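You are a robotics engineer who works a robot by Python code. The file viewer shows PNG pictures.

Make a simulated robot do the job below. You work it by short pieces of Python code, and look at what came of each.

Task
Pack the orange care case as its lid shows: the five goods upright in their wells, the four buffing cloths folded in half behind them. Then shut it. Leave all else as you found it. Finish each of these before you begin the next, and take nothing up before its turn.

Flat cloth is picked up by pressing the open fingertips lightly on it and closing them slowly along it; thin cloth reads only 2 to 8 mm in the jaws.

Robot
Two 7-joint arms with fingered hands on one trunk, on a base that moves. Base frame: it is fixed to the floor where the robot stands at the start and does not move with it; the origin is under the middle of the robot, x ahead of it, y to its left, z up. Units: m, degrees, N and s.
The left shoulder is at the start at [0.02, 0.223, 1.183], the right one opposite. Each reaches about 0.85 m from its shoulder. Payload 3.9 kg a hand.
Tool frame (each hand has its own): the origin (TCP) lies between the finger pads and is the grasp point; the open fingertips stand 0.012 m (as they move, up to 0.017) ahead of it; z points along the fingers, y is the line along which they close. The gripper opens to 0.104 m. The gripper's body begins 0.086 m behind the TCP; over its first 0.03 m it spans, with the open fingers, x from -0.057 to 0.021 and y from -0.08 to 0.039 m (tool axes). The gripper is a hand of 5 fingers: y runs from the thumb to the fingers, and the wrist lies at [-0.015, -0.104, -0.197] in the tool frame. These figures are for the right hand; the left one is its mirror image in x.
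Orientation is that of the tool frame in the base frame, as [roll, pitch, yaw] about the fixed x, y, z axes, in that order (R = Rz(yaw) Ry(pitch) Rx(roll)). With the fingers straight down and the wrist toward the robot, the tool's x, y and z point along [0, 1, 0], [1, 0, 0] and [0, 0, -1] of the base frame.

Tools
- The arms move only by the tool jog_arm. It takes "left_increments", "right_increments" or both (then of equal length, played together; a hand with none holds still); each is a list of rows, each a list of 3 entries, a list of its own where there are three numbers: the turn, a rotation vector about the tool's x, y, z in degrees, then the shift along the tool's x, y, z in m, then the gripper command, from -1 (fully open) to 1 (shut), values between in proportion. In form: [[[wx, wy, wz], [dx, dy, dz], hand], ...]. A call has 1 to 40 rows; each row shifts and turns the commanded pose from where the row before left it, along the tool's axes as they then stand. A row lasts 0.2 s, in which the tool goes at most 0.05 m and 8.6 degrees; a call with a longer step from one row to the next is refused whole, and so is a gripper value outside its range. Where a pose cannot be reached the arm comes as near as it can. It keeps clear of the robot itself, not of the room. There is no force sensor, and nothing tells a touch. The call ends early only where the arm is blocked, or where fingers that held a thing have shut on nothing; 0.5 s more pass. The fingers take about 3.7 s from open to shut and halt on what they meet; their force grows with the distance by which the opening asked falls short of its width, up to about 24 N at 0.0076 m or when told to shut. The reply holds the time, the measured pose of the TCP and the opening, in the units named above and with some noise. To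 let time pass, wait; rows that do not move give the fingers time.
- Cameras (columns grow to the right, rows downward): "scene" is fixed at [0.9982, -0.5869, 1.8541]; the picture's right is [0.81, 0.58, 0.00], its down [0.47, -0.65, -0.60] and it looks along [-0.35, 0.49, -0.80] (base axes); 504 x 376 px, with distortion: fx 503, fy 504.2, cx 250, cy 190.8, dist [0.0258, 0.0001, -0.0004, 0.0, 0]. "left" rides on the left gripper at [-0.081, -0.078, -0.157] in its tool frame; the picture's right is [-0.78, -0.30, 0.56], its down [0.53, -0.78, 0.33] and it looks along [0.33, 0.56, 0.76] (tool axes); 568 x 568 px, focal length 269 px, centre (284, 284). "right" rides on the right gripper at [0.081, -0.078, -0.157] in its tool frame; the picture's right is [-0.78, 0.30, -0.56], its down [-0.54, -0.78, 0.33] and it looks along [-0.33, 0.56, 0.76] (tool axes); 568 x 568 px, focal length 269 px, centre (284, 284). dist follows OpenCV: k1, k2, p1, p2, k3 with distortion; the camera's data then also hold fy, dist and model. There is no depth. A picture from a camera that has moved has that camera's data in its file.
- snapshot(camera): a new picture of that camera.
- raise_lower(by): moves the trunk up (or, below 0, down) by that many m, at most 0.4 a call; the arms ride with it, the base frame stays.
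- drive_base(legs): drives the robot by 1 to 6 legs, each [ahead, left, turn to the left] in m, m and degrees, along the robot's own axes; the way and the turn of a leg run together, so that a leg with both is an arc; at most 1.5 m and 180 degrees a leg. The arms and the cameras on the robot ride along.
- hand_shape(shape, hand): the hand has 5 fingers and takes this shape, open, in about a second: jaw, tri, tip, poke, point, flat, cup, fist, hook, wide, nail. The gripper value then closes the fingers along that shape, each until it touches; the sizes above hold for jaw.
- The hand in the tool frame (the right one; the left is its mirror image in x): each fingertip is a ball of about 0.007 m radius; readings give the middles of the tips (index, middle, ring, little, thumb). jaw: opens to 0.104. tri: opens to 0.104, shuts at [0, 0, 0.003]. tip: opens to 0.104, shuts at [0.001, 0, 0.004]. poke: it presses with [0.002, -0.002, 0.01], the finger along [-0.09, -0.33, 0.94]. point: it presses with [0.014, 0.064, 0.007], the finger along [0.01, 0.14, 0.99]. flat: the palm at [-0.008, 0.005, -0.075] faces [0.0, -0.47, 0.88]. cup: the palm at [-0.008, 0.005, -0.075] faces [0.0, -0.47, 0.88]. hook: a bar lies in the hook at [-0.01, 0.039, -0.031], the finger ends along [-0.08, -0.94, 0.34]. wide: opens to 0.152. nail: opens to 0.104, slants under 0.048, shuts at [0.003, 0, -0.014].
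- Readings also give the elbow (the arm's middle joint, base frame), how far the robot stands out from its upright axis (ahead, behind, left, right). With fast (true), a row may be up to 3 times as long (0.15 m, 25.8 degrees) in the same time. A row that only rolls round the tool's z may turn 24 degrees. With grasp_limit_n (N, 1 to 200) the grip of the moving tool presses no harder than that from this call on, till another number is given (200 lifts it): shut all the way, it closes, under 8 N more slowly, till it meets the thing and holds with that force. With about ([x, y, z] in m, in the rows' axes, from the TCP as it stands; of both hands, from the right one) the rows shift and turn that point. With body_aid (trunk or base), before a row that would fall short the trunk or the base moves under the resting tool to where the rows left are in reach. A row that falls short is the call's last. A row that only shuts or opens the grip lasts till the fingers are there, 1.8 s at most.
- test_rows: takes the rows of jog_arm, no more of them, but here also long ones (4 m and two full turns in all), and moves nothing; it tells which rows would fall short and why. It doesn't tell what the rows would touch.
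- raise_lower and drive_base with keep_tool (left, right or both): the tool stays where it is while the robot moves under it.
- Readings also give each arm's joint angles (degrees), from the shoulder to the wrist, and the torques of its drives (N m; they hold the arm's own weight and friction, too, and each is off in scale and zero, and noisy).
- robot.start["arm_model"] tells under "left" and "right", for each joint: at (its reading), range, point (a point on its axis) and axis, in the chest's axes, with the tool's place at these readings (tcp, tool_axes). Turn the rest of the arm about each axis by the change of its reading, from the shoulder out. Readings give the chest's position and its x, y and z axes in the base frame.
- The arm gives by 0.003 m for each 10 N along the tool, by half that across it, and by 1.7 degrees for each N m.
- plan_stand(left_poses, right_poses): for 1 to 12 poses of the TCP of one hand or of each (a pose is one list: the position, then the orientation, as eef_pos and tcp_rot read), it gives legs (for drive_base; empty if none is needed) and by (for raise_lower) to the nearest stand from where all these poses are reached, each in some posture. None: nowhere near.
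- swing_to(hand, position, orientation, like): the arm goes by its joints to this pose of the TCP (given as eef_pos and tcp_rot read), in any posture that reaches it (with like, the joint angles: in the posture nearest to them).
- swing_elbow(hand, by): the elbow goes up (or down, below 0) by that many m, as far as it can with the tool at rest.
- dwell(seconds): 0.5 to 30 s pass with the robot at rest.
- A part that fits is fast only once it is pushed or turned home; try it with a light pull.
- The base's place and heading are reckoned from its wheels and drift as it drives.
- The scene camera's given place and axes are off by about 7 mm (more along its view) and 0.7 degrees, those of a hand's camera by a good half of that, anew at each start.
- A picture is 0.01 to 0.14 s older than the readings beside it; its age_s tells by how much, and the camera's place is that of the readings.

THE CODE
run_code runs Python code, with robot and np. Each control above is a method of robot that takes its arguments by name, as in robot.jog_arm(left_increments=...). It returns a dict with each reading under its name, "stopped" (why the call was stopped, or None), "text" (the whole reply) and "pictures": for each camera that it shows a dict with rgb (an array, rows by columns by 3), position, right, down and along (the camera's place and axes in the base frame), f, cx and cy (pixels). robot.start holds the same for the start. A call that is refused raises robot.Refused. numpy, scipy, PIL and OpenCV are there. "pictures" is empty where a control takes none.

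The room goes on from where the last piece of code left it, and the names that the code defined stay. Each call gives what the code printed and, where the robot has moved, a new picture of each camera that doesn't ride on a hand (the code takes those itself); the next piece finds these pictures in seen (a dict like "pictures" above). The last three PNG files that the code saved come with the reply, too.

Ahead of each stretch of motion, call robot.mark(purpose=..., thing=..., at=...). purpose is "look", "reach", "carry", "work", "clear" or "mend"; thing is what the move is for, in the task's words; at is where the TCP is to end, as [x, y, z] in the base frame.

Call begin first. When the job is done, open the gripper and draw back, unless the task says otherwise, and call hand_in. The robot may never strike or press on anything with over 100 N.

Request:
begin()

```text
The code runs in /workdir/runs/start0.
t: 0.0
left_eef_pos: [0.4824, 0.1409, 0.992]
left_tcp_rot: [-179.8, 0.1, 90.0]
left_finger_gap: 0.1036
left_shape: jaw
left_fingertips: [[-0.0058, 0.0577, 0.0032], [0.0112, 0.0584, 0.0041], [0.0285, 0.0598, -0.0005], [0.0431, 0.0568, -0.019], [0.0, -0.0595, 0.0015]]
left_joint angles: [45.0, 17.5, -26.8, 116.9, 20.3, -113.3, 34.6]
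left_joint torques: [12.7, 2.52, 4.11, 3.88, -0.16, 0.6, -0.3]
left_elbow: [0.248, 0.313, 0.965]
right_eef_pos: [0.4137, -0.2544, 1.0229]
right_tcp_rot: [-179.8, -0.1, 89.9]
right_finger_gap: 0.1036
right_shape: jaw
right_fingertips: [[0.0059, 0.0579, 0.0033], [-0.0104, 0.0588, 0.0033], [-0.0277, 0.0588, 0.0005], [-0.0432, 0.057, -0.0188], [0.0, -0.059, 0.0014]]
right_joint angles: [-26.4, 128.1, 24.3, 131.6, 68.6, -46.4, 79.4]
right_joint torques: [9.56, 7.18, 5.83, -3.44, -0.6, 0.08, 0.04]
right_elbow: [0.135, -0.476, 1.358]
trunk travel left (down, up): [-0.298, 0.093]
robot x, y, heading: [-0.0009, 0.0002, 0.2]
stands out: [0.56, 0.37, 0.38, 0.56]
chest position: [-0.0195, -0.001, 1.1834]
chest axes: [[0.9994, 0.0, -0.0338], [0.0, 1.0, 0.0008], [0.0338, -0.0008, 0.9994]]
at 0 s; pictures: scene
```

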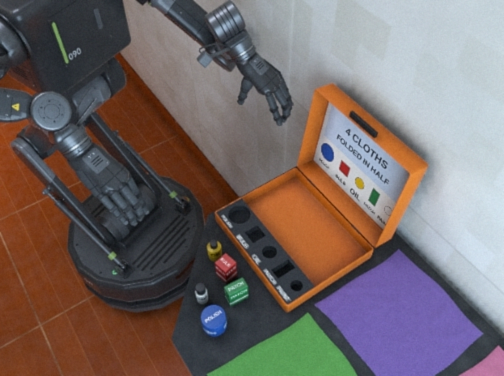

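```python
from PIL import Image
import cv2, json
print(robot.start.keys())
P={}
for c in ['scene','left','right']:
    r=robot.snapshot(camera=c)
    p=r['pictures'][c]; P[c]=p
    print(c,{k:v for k,v in p.items() if k!='rgb'})
    im=Image.fromarray(p['rgb'])
    s=3 if c=='scene' else 2
    im.resize((im.width*s,im.height*s),Image.LANCZOS).save(f'{c}.png')
print(robot.start['arm_model'])
```

```text
dict_keys(['stopped', 'text', 't', 'left_eef_pos', 'left_tcp_rot', 'left_finger_gap', 'left_shape', 'left_fingertips', 'left_joint angles', 'left_joint torques', 'left_elbow', 'right_eef_pos', 'right_tcp_rot', 'right_finger_gap', 'right_shape', 'right_fingertips', 'right_joint angles', 'right_joint torques', 'right_elbow', 'trunk travel left (down, up)', 'robot x, y, heading', 'stands out', 'chest position', 'chest axes', 'pictures', 'arm_model'])
scene {'position': array([ 0.9982, -0.5869,  1.8541]), 'right': array([0.8118, 0.584 , 0.    ]), 'down': array([ 0.4663, -0.6481, -0.6021]), 'along': array([-0.3516,  0.4888, -0.7984]), 'f': 503.0, 'cx': 250.0, 'cy': 190.8, 'fy': 504.2, 'dist': array([ 0.0258,  0.0001, -0.0004,  0.    ,  0.    ]), 'model': 'radial', 'age_s': 0.117}
left {'position': array([0.405 , 0.0594, 1.1494]), 'right': array([-0.2981, -0.7768, -0.5549]), 'down': array([-0.7778,  0.5346, -0.3305]), 'along': array([ 0.5533,  0.3331, -0.7635]), 'f': 269.3, 'cx': 284.0, 'cy': 284.0, 'age_s': 0.109}
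right {'position': array([ 0.3362, -0.1731,  1.1805]), 'right': array([ 0.2964, -0.7782,  0.5537]), 'down': array([-0.7789, -0.5324, -0.3314]), 'along': array([ 0.5527, -0.333 , -0.764 ]), 'f': 269.3, 'cx': 284.0, 'cy': 284.0, 'age_s': 0.112}
{'left': {'at': [45.04, 17.5, -26.82, 116.93, 20.27, -113.3, 34.65], 'range': [[-66.0, 170.0], [-23.0, 147.0], [-147.0, 147.0], [2.0, 144.0], [-164.0, 164.0], [-115.0, 115.0], [-172.0, 172.0]], 'point': [[0.0391, 0.1545, 0.0005], [0.0391, 0.224, 0.0004], [0.1054, 0.2535, -0.0658], [0.2748, 0.3138, -0.2095], [0.3265, 0.265, -0.1409], [0.3968, 0.1582, 0.0202], [0.4312, 0.1581, -0.0227]], 'axis': [[0.0, -1.0, 0.0008], [0.7061, 0.0006, 0.7082], [-0.6754, -0.3002, 0.6736], [-0.1284, -0.8516, -0.5083], [-0.3416, 0.5192, -0.7834], [-0.443, -0.8241, -0.3529], [-0.6262, 0.0027, 0.7797]], 'slides': [False, False, False, False, False, False, False], 'tcp': [0.5073, 0.1426, -0.1736], 'tool_axes': [[-0.0003, 1.0, -0.0037], [0.9995, 0.0004, 0.0309], [0.0309, -0.0037, -0.9995]]}, 'right': {'at': [-26.41, 128.13, 24.3, 131.6, 68.58, -46.43, 79.44], 'range': [[-66.0, 170.0], [-23.0, 147.0], [-147.0, 147.0], [2.0, 144.0], [-164.0, 164.0], [-115.0, 115.0], [-172.0, 172.0]], 'point': [[0.0391, -0.1526, 0.0007], [0.0391, -0.2221, 0.0008], [0.066, -0.2993, 0.0552], [0.1481, -0.4745, 0.1799], [0.2168, -0.4141, 0.1428], [0.3271, -0.2677, 0.0495], [0.3615, -0.2677, 0.0066]], 'axis': [[0.0, -1.0, 0.0008], [-0.8959, 0.0004, 0.4442], [0.2742, -0.7862, 0.5538], [-0.0502, 0.5634, 0.8246], [0.5361, 0.7118, -0.4537], [0.7662, -0.1846, 0.6156], [0.6263, -0.0003, -0.7796]], 'slides': [False, False, False, False, False, False, False], 'tcp': [0.4376, -0.2527, -0.1444], 'tool_axes': [[0.0013, 1.0, 0.0006], [0.9995, -0.0013, 0.031], [0.031, 0.0006, -0.9995]]}}
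at 0 s; pictures: scene.png, left.png, right.png
```

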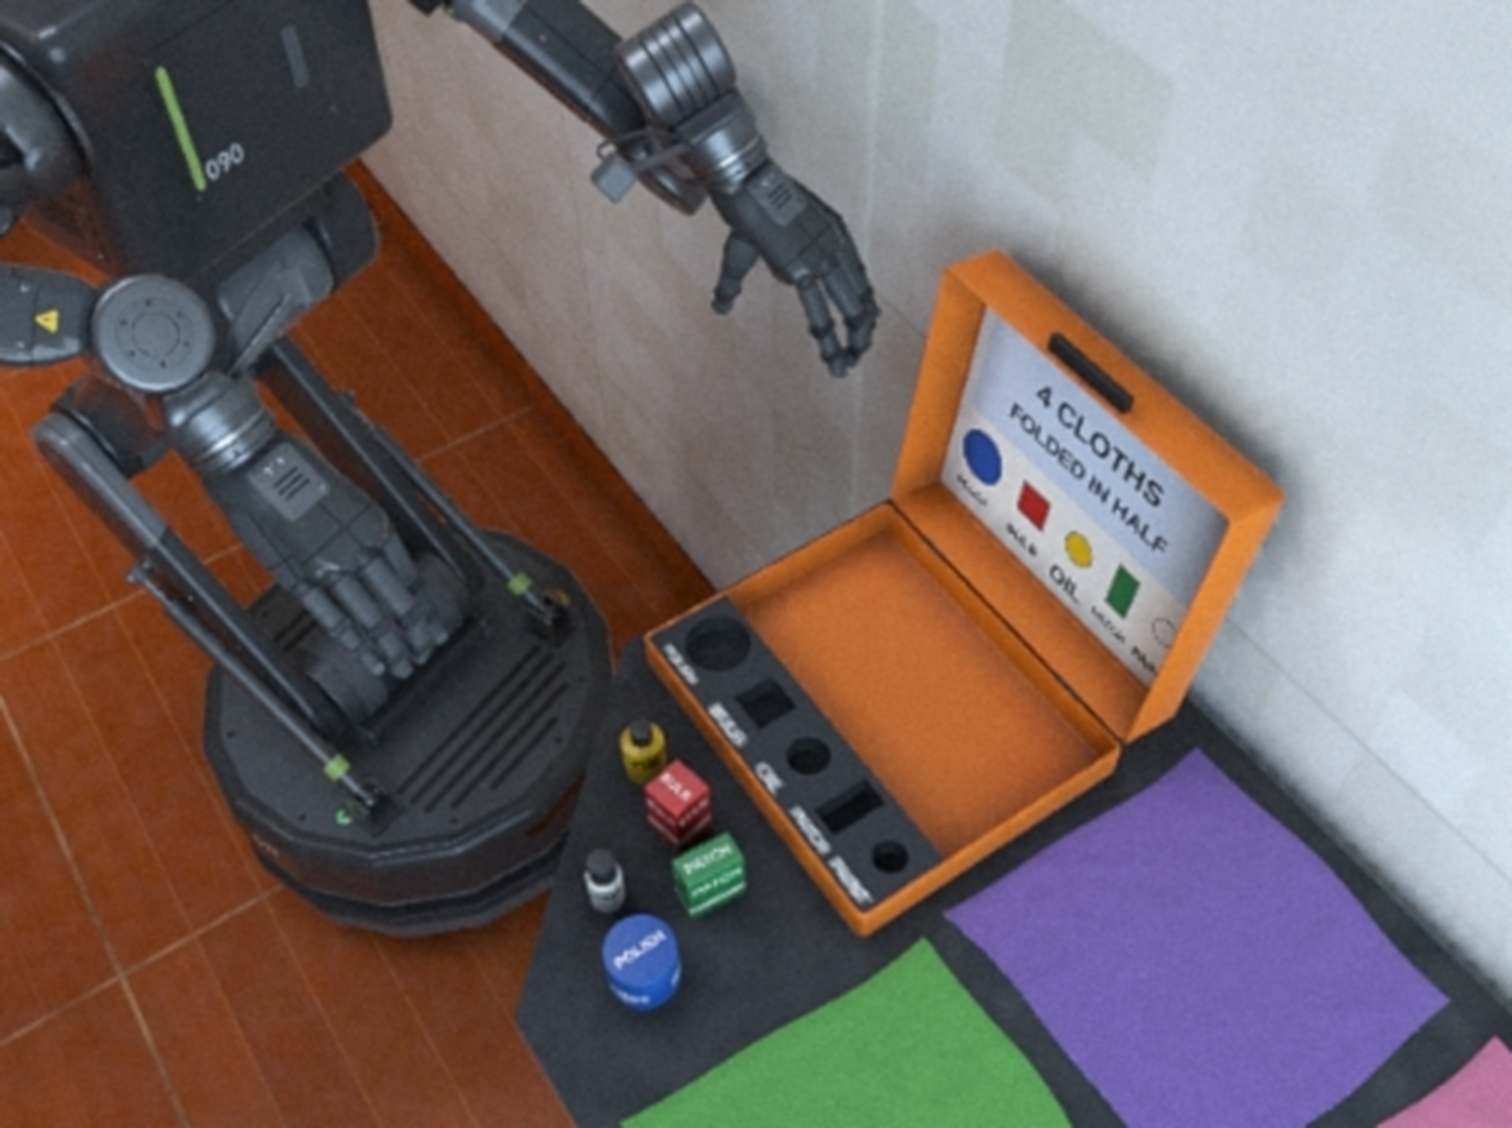

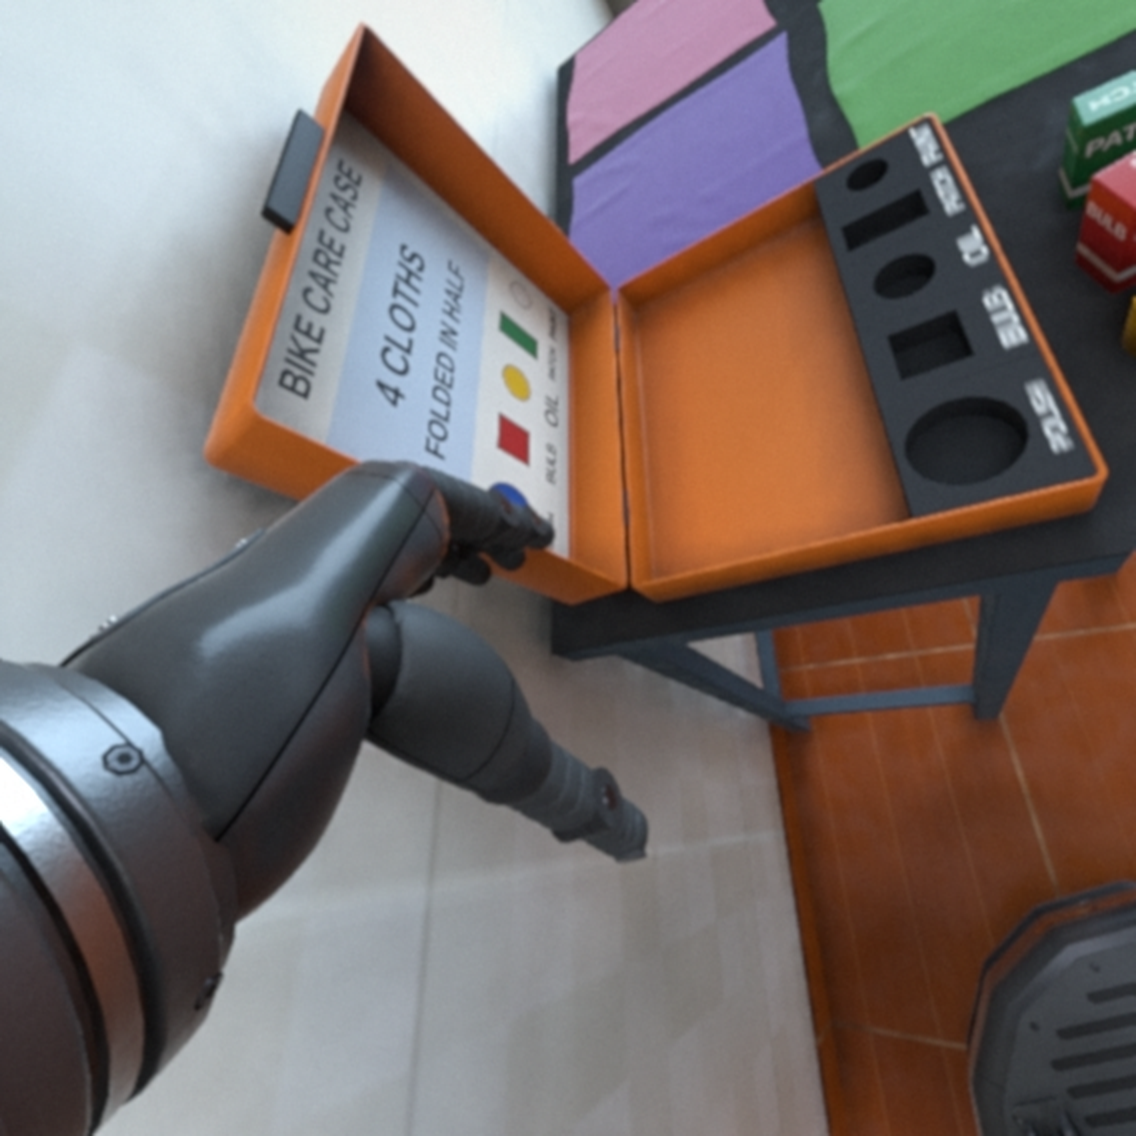

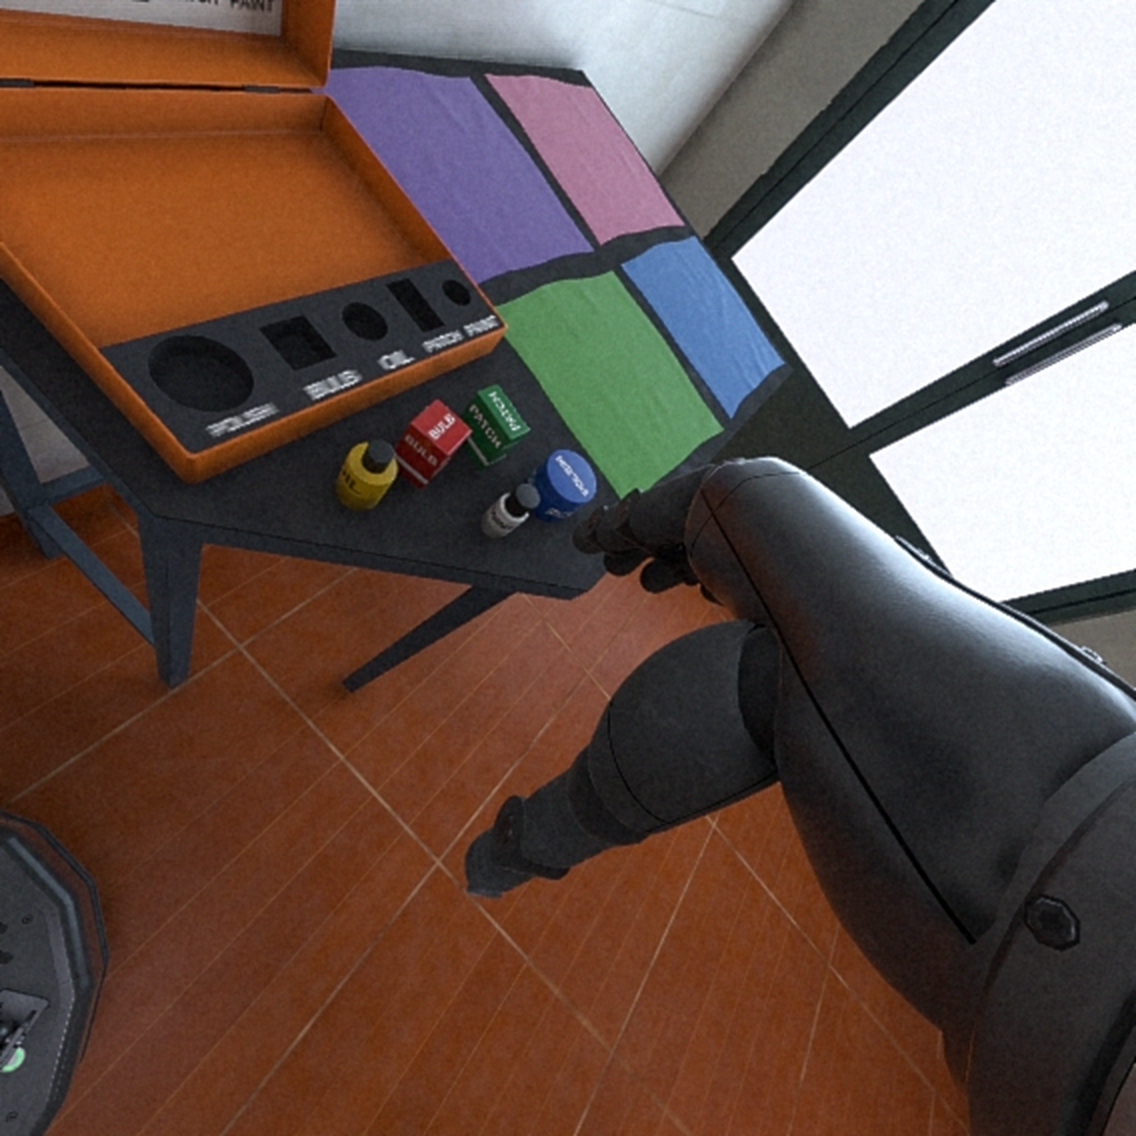

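```python
from scipy.spatial.transform import Rotation as Rot
from scipy.optimize import least_squares
from PIL import ImageDraw
np.set_printoptions(precision=4,suppress=True,linewidth=160)
def ray(p,u,v):
    x=(u-p['cx'])/p['f']; y=(v-p['cy'])/p.get('fy',p['f'])
    if 'dist' in p:
        q=cv2.undistortPoints(np.array([[[x,y]]],float),np.eye(3),np.array(p['dist'],float))[0,0]; x,y=q
    d=np.array(p['along'])+x*np.array(p['right'])+y*np.array(p['down'])
    return np.array(p['position'],float), d/np.linalg.norm(d)
def proj(p,X):
    X=np.atleast_2d(np.array(X,float))-np.array(p['position'])
    z=X@np.array(p['along']); x=X@np.array(p['right'])/z; y=X@np.array(p['down'])/z
    if 'dist' in p:
        k1,k2,p1,p2,k3=p['dist']; r2=x*x+y*y; f=1+k1*r2+k2*r2**2+k3*r2**3
        x,y=x*f+2*p1*x*y+p2*(r2+2*x*x), y*f+p1*(r2+2*y*y)+2*p2*x*y
    return np.stack([p['cx']+p['f']*x,p['cy']+p.get('fy',p['f'])*y],-1).squeeze()
def onz(p,u,v,z):
    o,d=ray(p,u,v); return o+d*(z-o[2])/d[2]
def tri(obs):
    A=np.zeros((3,3));b=np.zeros(3)
    for p,u,v in obs:
        o,d=ray(p,u,v); M=np.eye(3)-np.outer(d,d); A+=M; b+=M@o
    X=np.linalg.solve(A,b)
    return X,[np.round(proj(p,X)-[u,v],1) for p,u,v in obs]
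def crop(p,x0,y0,x1,y1,s,name,grid=10,gain=1.0,gamma=1.0,pts=None,lines=None):
    a=p['rgb'] if isinstance(p,dict) else p
    a=(255*np.clip(a/255.*gain,0,1)**gamma).astype(np.uint8)
    im=Image.fromarray(a).crop((x0,y0,x1,y1)).resize(((x1-x0)*s,(y1-y0)*s),Image.BICUBIC)
    d=ImageDraw.Draw(im)
    T=lambda u,v:((u-x0+.5)*s,(v-y0+.5)*s)
    if grid:
        for x in range((x0//grid+1)*grid,x1,grid):
            X=T(x,0)[0]; d.line([X,0,X,8],fill='yellow'); d.text((X-8,9),str(x),fill='yellow')
            for y in range((y0//grid+1)*grid,y1,grid):
                Y=T(0,y)[1]; d.point([(X,Y),(X+1,Y),(X,Y+1),(X-1,Y),(X,Y-1)],fill='cyan')
        for y in range((y0//grid+1)*grid,y1,grid):
            Y=T(0,y)[1]; d.line([0,Y,8,Y],fill='yellow'); d.text((9,Y-5),str(y),fill='yellow')
    if pts is not None:
        for u,v in np.atleast_2d(pts):
            X,Y=T(u,v); d.ellipse([X-3,Y-3,X+3,Y+3],outline='red')
    if lines is not None:
        for L in lines:
            d.line([T(u,v) for u,v in L],fill='white',width=1)
    im.save(name)
def avg(cam,n=6):
    ps=[robot.snapshot(camera=cam)['pictures'][cam] for i in range(n)]
    p=dict(ps[-1]); p['rgb']=np.mean([q['rgb'].astype(float) for q in ps],0).round().astype(np.uint8)
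    for k in ['position','right','down','along']: p[k]=np.mean([q[k] for q in ps],0)
    return p
P0={c:avg(c) for c in ['scene','left','right']}
crop(P0['scene'],170,160,390,376,6,'a.png',gamma=0.7)
crop(P0['left'],270,20,568,340,4,'b.png',grid=20,gamma=0.7)
crop(P0['right'],40,100,320,310,5,'c.png',gamma=0.7)
```

```text
at 0 s; pictures: a.png, b.png, c.png
```

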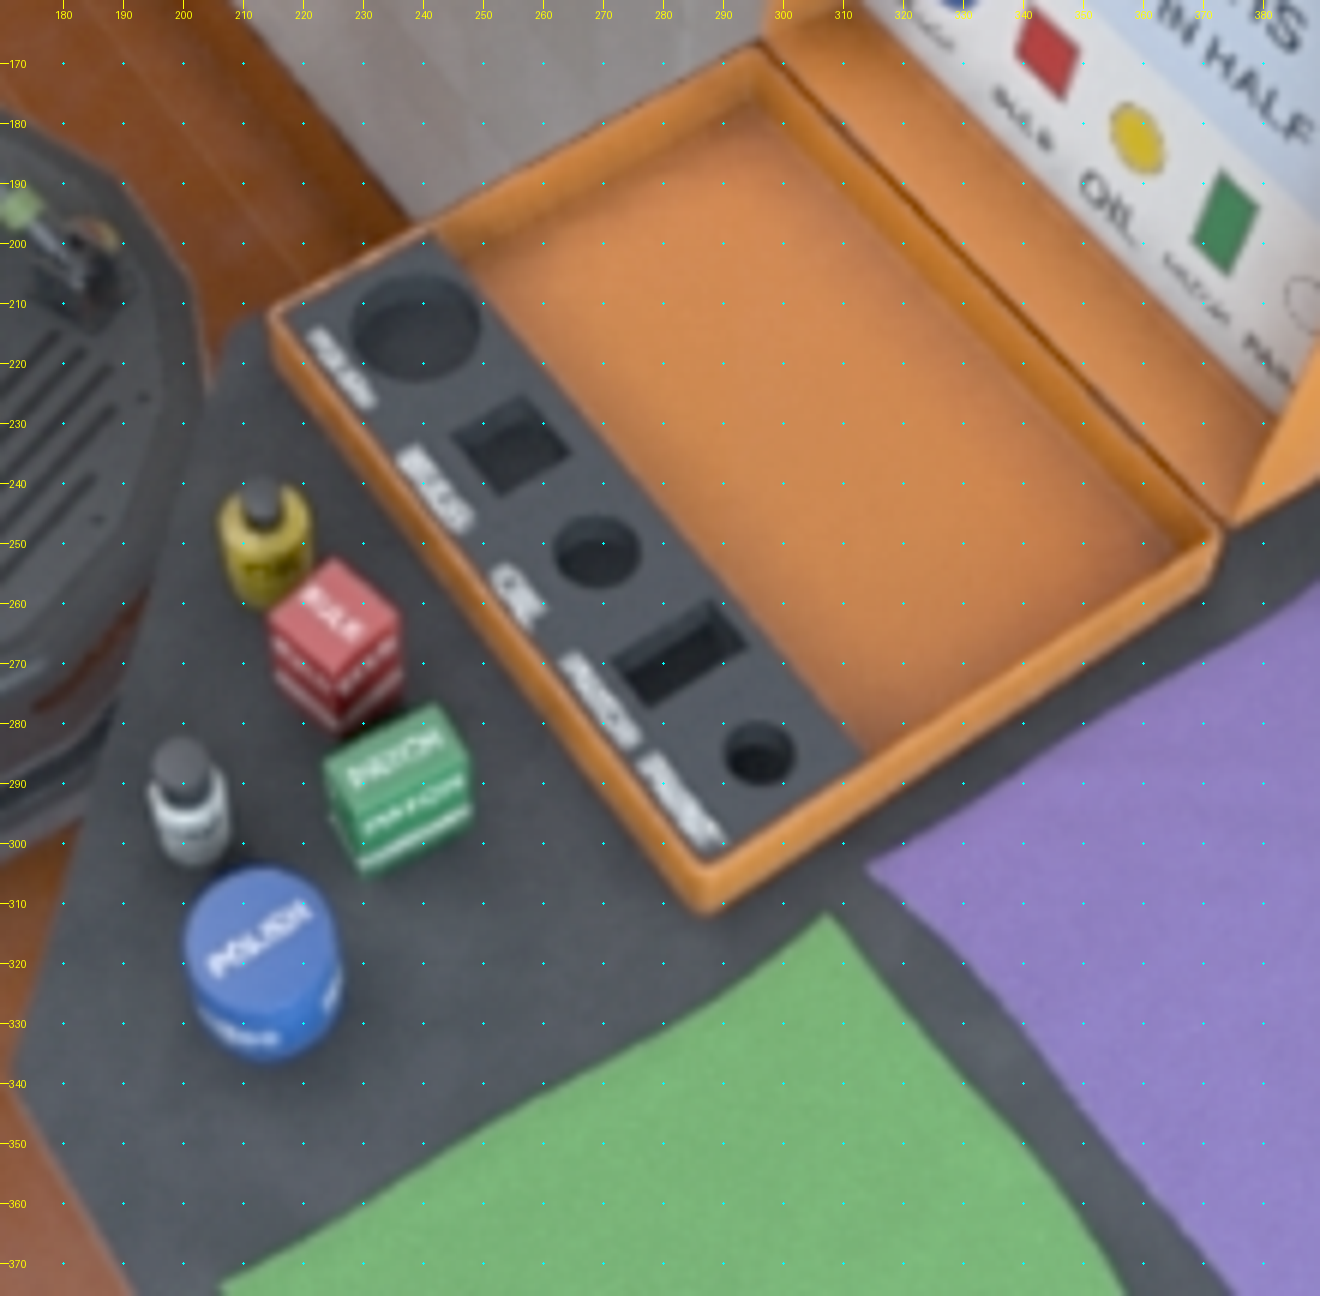

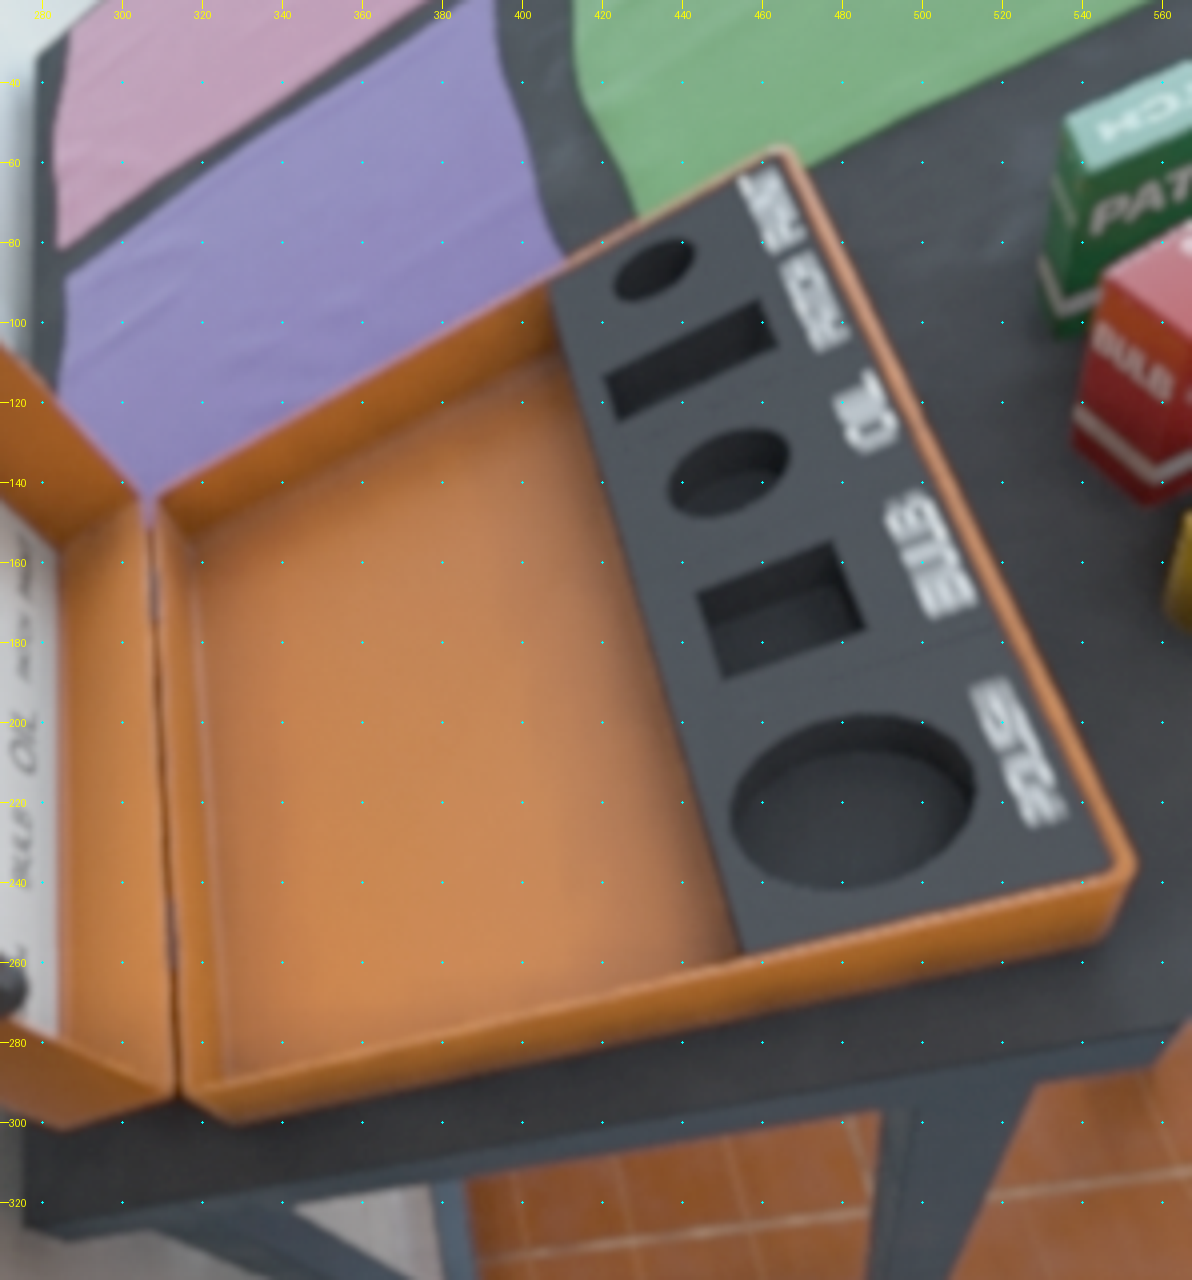

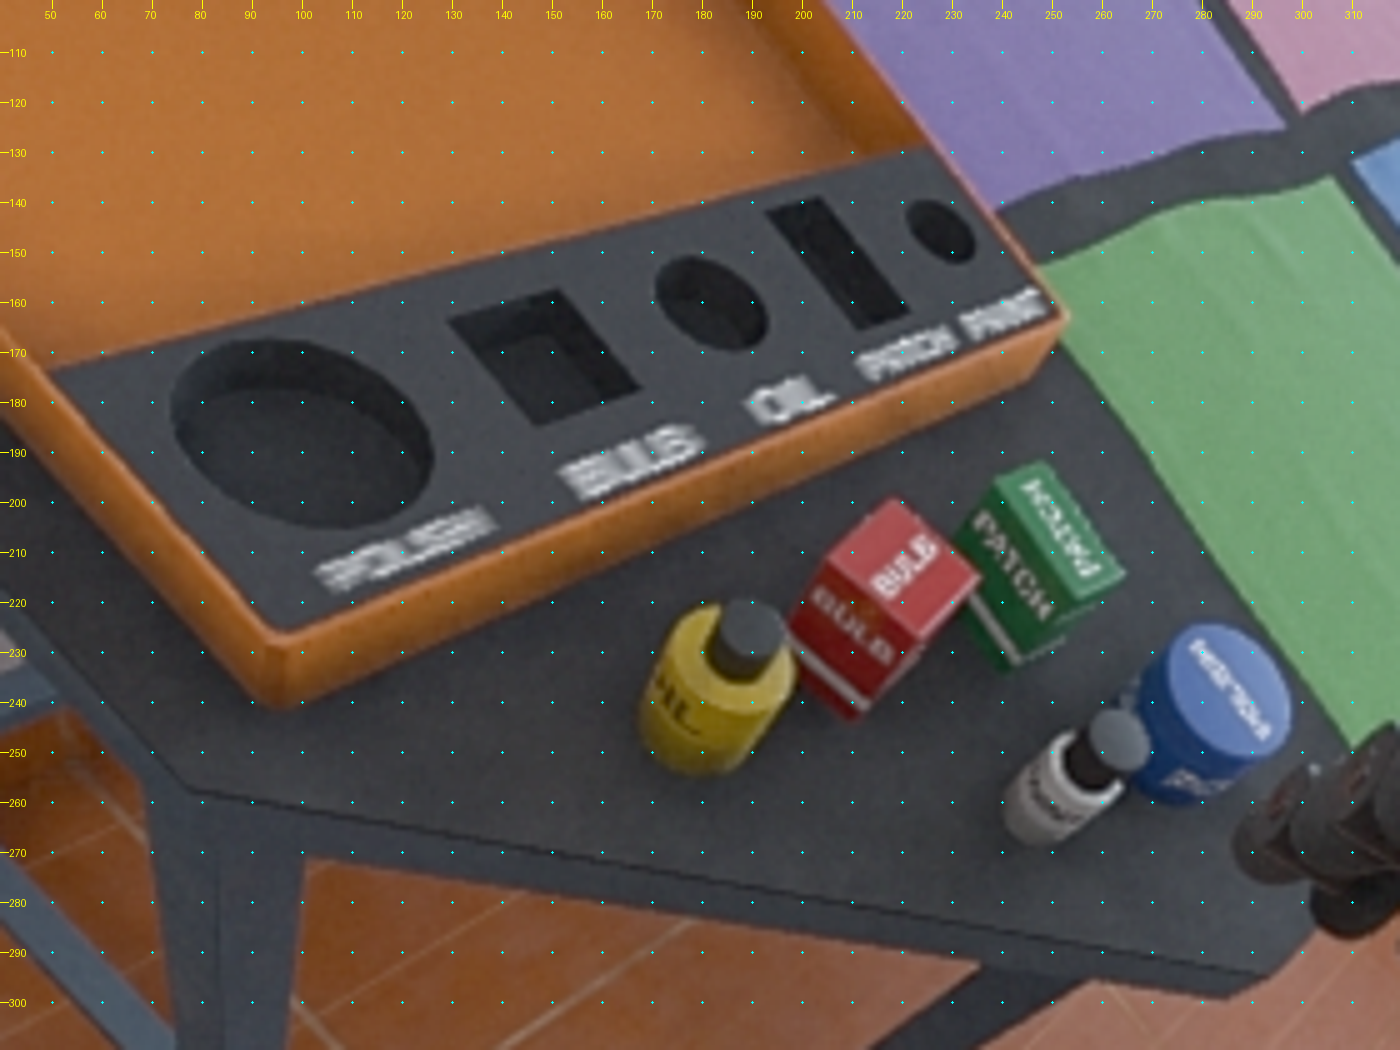

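```python
S=lambda X,Y:(P0['scene'],170+X/6-.5,160+Y/6-.5)
L=lambda X,Y:(P0['left'],270+X/4-.5,20+Y/4-.5)
R=lambda X,Y:(P0['right'],40+X/5-.5,100+Y/5-.5)
F={'bw_fp':[S(450,435),L(866,629),R(538,426)],
'bw_bp':[S(523,396),L(722,679),R(447,321)],
'bw_bo':[S(571,452),L(696,594),R(558,289)],
'bw_fo':[S(500,498),L(833,541),R(641,389)],
'pw_fo':[S(609,664),L(778,345),R(862,331)],
'pw_bo':[S(711,600),L(618,421),R(765,212)],
'pw_bp':[S(748,644),L(604,376),R(821,197)],
'pw_fp':[S(646,709),L(760,299),R(911,314)],
'polw':[S(417,328),L(853,801),R(302,433)],
'oilw':[S(597,552),L(729,473),R(711,303)],
'paintw':[S(759,753),L(654,269),R(941,231)],
'caseFL':[S(272,316),L(1128,866),R(279,640)],
'caseFR':[S(706,872),L(783,150),R(1063,316)],
'bulb1':[S(336,558),R(893,497)],
'bulb2':[S(402,613),R(981,577)],
'bulb1b':[S(336,558),R(826,558),L(1105,275)],
'bulb2b':[S(402,613),R(893,497)],
'bulb3b':[S(336,671),R(981,577)],
'bulb4b':[S(268,617),R(918,638)],
'patch1':[S(437,703),R(996,479),L(1087,170)],
'patch2':[S(461,737),R(1043,461),L(1063,117)],
'patch3':[S(345,797),R(1125,572)],
'patch4':[S(323,765),R(1083,595)],
'pol':[S(262,939),R(1229,690)],
'oil':[S(262,497),R(751,631)],
'paint':[S(181,763),R(1119,739)],
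'tabcorner':[S(235,323),R(190,787)],
'tabcorner2':[S(10,1075),R(1270,975)],
}
X0={}
for k,o in F.items():
    X,e=tri(o); X0[k]=X; print(k,X,e)
crop(P0['right'],130,0,420,270,5,'c.png',gamma=0.7)
crop(P0['scene'],280,70,504,376,4,'a.png',gamma=0.8)
crop(P0['left'],90,0,330,320,4,'b.png',grid=20,gamma=0.8)
```

```text
bw_fp [ 0.6028 -0.0745  0.8293] [array([-3.6,  0.8]), array([-8. ,  3.1]), array([ 1.7, -1.8])]
bw_bp [ 0.6157 -0.0412  0.8284] [array([-3.3,  0.7]), array([-7.3,  3.2]), array([ 2.7, -1.2])]
bw_bo [ 0.6475 -0.0534  0.83  ] [array([-3.4,  1. ]), array([-7.1,  2.6]), array([ 1.6, -1.2])]
bw_fo [ 0.6357 -0.0869  0.829 ] [array([-3.8,  0.9]), array([-8.4,  2.9]), array([ 1.4, -1.4])]
pw_fo [ 0.7127 -0.1227  0.8295] [array([-3.7,  1.2]), array([-7.1,  2.5]), array([ 0.6, -1.1])]
pw_bo [ 0.7294 -0.0775  0.8297] [array([-3.7,  1.3]), array([-6.7,  2.6]), array([ 1.2, -1. ])]
pw_bp [ 0.7515 -0.0861  0.8304] [array([-3.7,  1.6]), array([-6.5,  2.1]), array([ 0.6, -1. ])]
pw_fp [ 0.7346 -0.1309  0.8297] [array([-4. ,  1.4]), array([-7.1,  2.5]), array([ 0.4, -1.3])]
polw [ 0.5595 -0.0396  0.8285] [array([-3.8,  0.3]), array([-9.7,  3.6]), array([ 4. , -1.5])]
oilw [ 0.681  -0.0849  0.8292] [array([-3.7,  1. ]), array([-7.7,  2.8]), array([ 1.4, -0.9])]
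paintw [ 0.7791 -0.1219  0.8302] [array([-3.9,  1.6]), array([-6.6,  2.4]), array([ 0.6, -1. ])]
caseFL [ 0.5073 -0.0688  0.8287] [array([-3.6, -0. ]), array([-10.4,   4.1]), array([ 4.1, -2.7])]
caseFR [ 0.7878 -0.1729  0.8289] [array([-4.5,  1.6]), array([-7.8,  2.6]), array([ 0.2, -1. ])]
bulb1 [ 0.6209 -0.1603  0.8707] [array([-1. ,  0.9]), array([-1.2, -1.9])]
bulb2 [ 0.6433 -0.177   0.8539] [array([-8.3,  5.9]), array([ -7.3, -13.4])]
bulb1b [ 0.6155 -0.1551  0.8582] [array([-1.3,  0.8]), array([ 4.5, -9.2]), array([ 5.7, 12.2])]
bulb2b [ 0.6455 -0.1568  0.8457] [array([-2. ,  1.7]), array([-2.1, -3.5])]
bulb3b [ 0.6399 -0.1916  0.8467] [array([-2.4,  1.8]), array([-2.2, -3.8])]
bulb4b [ 0.605  -0.1866  0.8454] [array([-1.9,  1.3]), array([-1.9, -3.1])]
patch1 [ 0.6751 -0.1831  0.8504] [array([-4.3,  1.2]), array([-0. , -2.1]), array([-9. ,  3.5])]
patch2 [ 0.6922 -0.1911  0.854 ] [array([-4.2,  1.6]), array([-0.6, -2.7]), array([-7.2,  3. ])]
patch3 [ 0.6752 -0.2312  0.8523] [array([-2.2,  1.5]), array([-1.7, -3.1])]
patch4 [ 0.6595 -0.2236  0.8472] [array([-2.1,  1.4]), array([-1.7, -2.9])]
pol [ 0.6778 -0.2869  0.8355] [array([-3. ,  1.7]), array([-2. , -3.6])]
oil [ 0.5715 -0.1475  0.8467] [array([-1.8,  1.4]), array([-2.3, -3.4])]
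paint [ 0.6167 -0.2547  0.8491] [array([-2.7,  1.5]), array([-2.1, -3.6])]
tabcorner [ 0.4793 -0.0563  0.7776] [array([-1.7,  1.6]), array([-3.7, -3.9])]
tabcorner2 [ 0.6185 -0.3654  0.7853] [array([-3.5,  1.2]), array([-2. , -3.6])]
at 0 s; pictures: c.png, a.png, b.png
```

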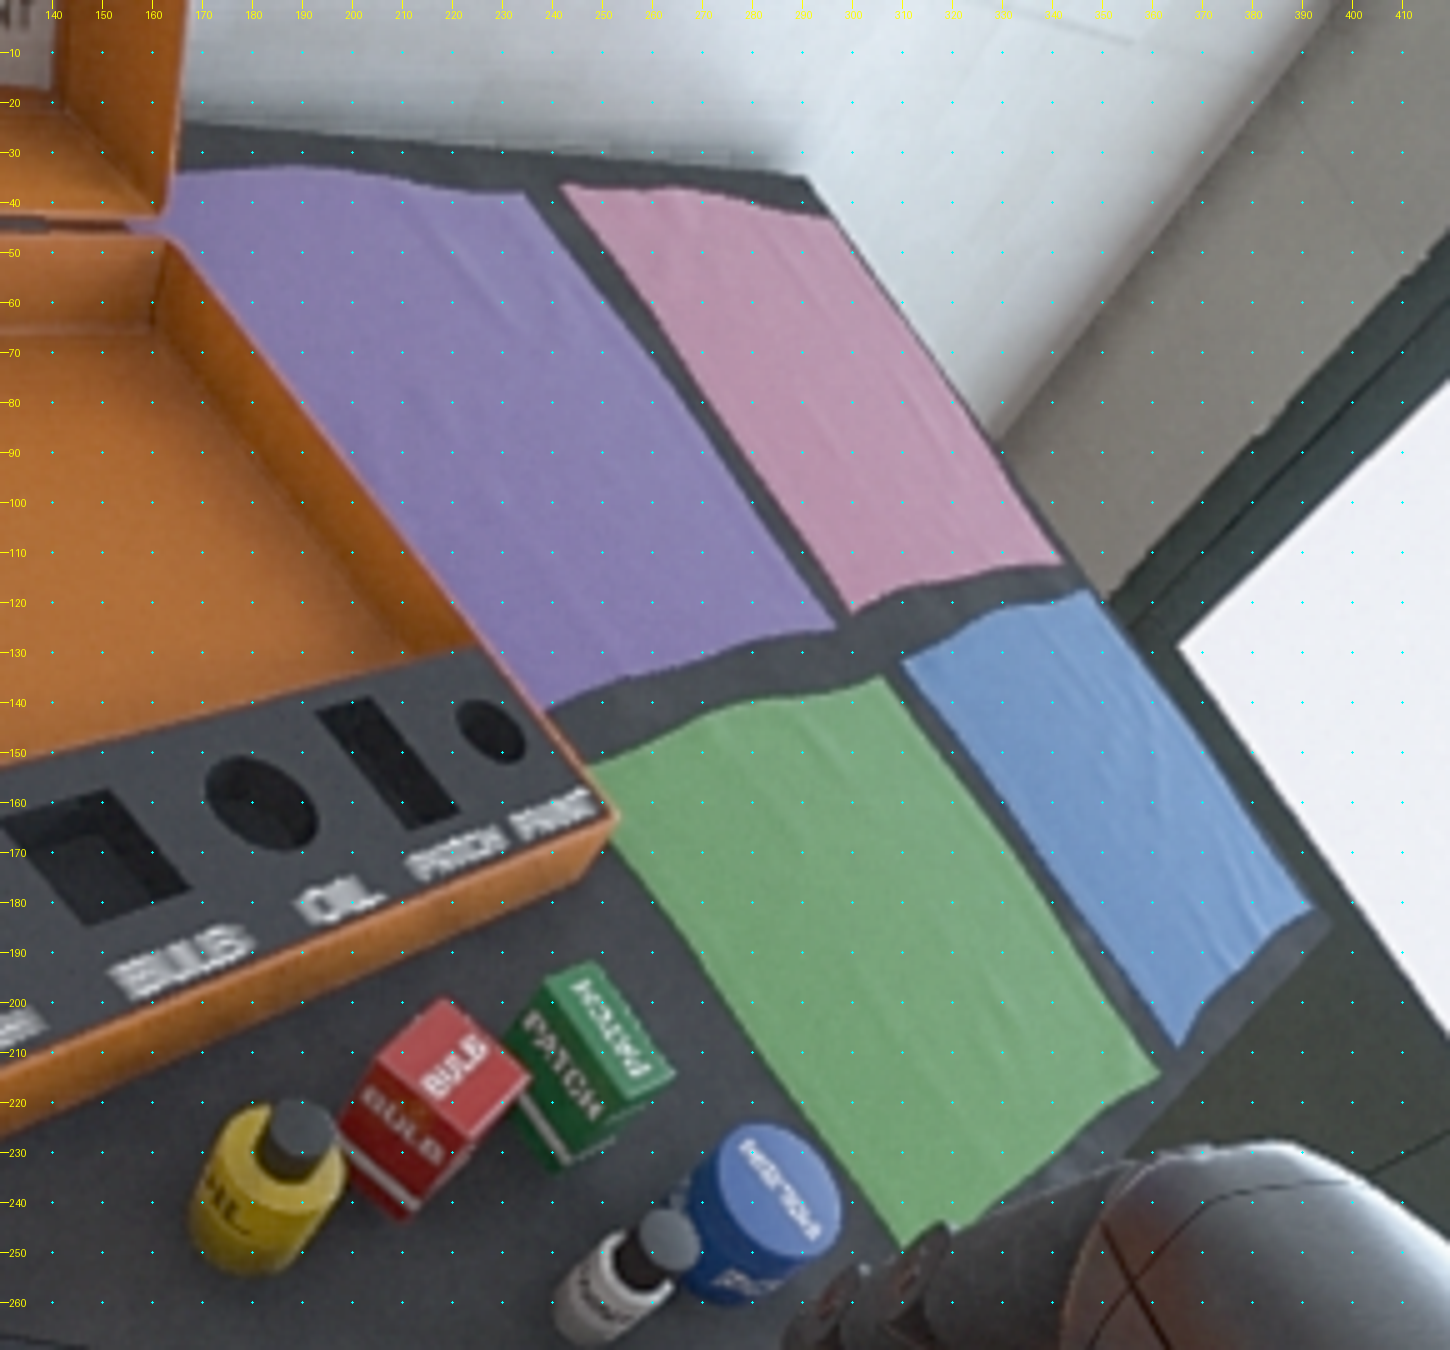

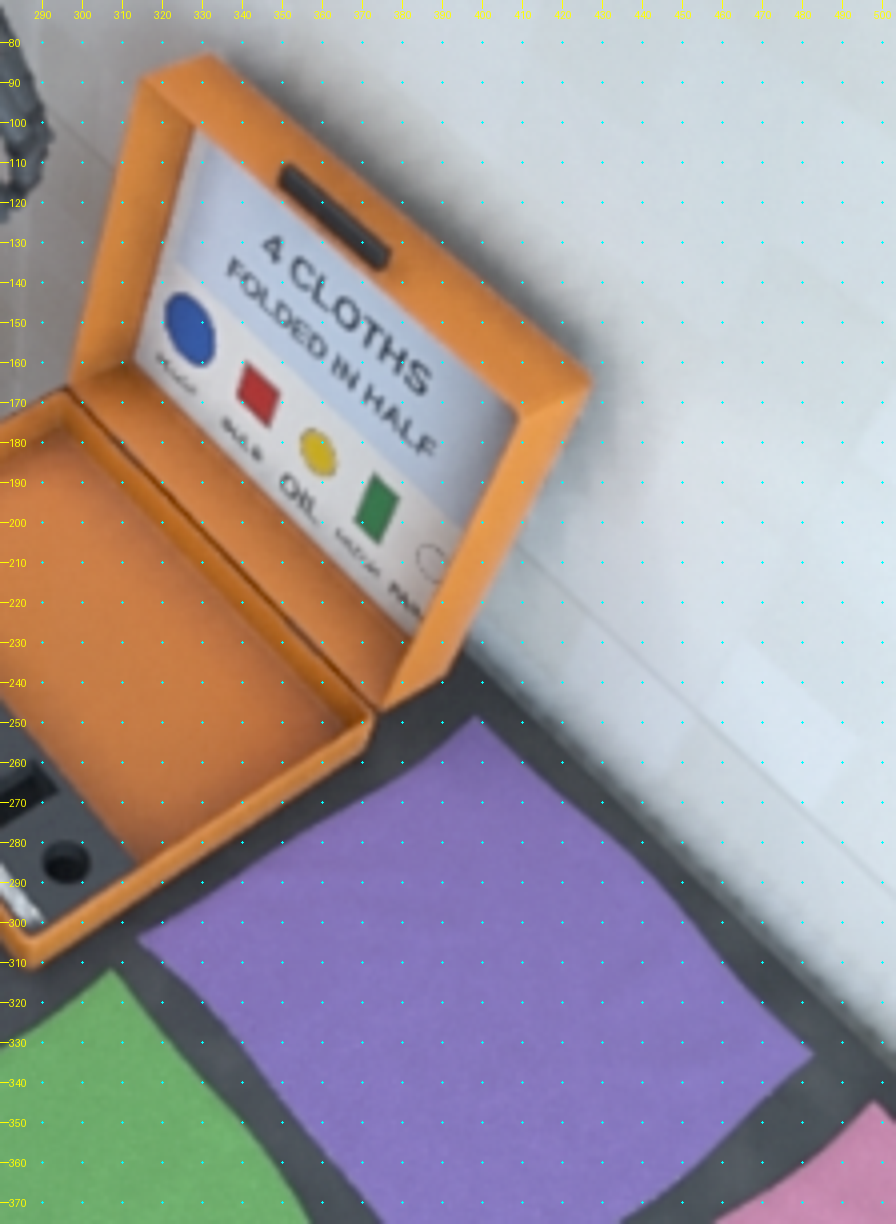

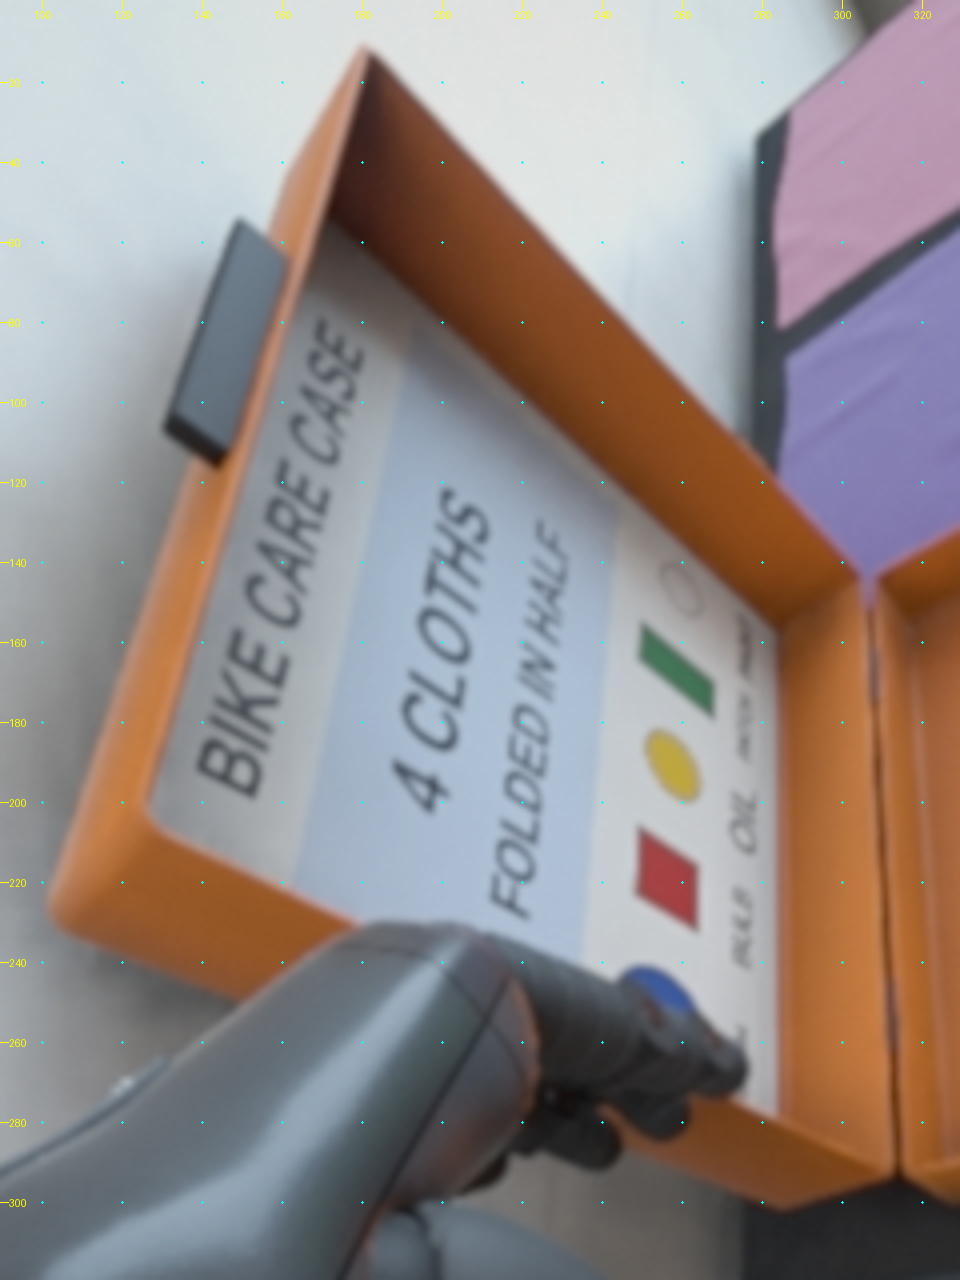

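```python
st=robot.snapshot(camera='scene')
def pose(r,h):
    return np.array(r[h+'_eef_pos'],float), Rot.from_euler('xyz',r[h+'_tcp_rot'],degrees=True).as_matrix()
print(st.keys())
s0=robot.start
tips={}
for h in ['left','right']:
    p,Rm=pose(s0,h); tips[h]=p+np.array(s0[h+'_fingertips'])@Rm.T
    print(h,proj(P0[h],tips[h]),proj(P0['scene'],tips[h]))
    print('cam in tool',Rm.T@(P0[h]['position']-p),[Rm.T@P0[h][k] for k in['right','down','along']])
crop(P0['left'],210,220,350,450,5,'b.png',gamma=0.6,pts=proj(P0['left'],tips['left']))
crop(P0['right'],210,220,370,460,5,'c.png',gamma=0.6,pts=proj(P0['right'],tips['right']))
crop(P0['scene'],80,60,310,250,6,'a.png',gamma=0.6,pts=np.vstack([proj(P0['scene'],tips[h]) for h in tips]))
```

```text
dict_keys(['stopped', 'text', 'taken', 'pictures'])
left [[272.095  270.1382]
 [257.3133 280.9361]
 [238.6728 288.6692]
 [211.2461 293.7527]
 [317.05   423.7442]] [[270.7796 123.6274]
 [274.9816 119.898 ]
 [279.5481 114.6288]
 [282.275  105.0427]
 [233.0475 101.7385]]
cam in tool [-0.0818 -0.0779 -0.157 ] [array([-0.7758, -0.2962,  0.5573]), array([ 0.5352, -0.7766,  0.3323]), array([0.3344, 0.556 , 0.761 ])]
right [[295.6941 269.6536]
 [310.5938 279.4464]
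 [327.5369 289.1392]
 [356.568  293.3239]
 [251.2989 422.3127]] [[136.1229 209.5348]
 [130.7743 215.1913]
 [124.3688 220.2816]
 [116.0386 219.739 ]
 [ 92.9128 183.8501]]
cam in tool [ 0.0814 -0.0782 -0.1572] [array([-0.7767,  0.2958, -0.5561]), array([-0.5343, -0.7768,  0.3332]), array([-0.3334,  0.5559,  0.7615])]
at 0 s; pictures: b.png, c.png, a.png
```

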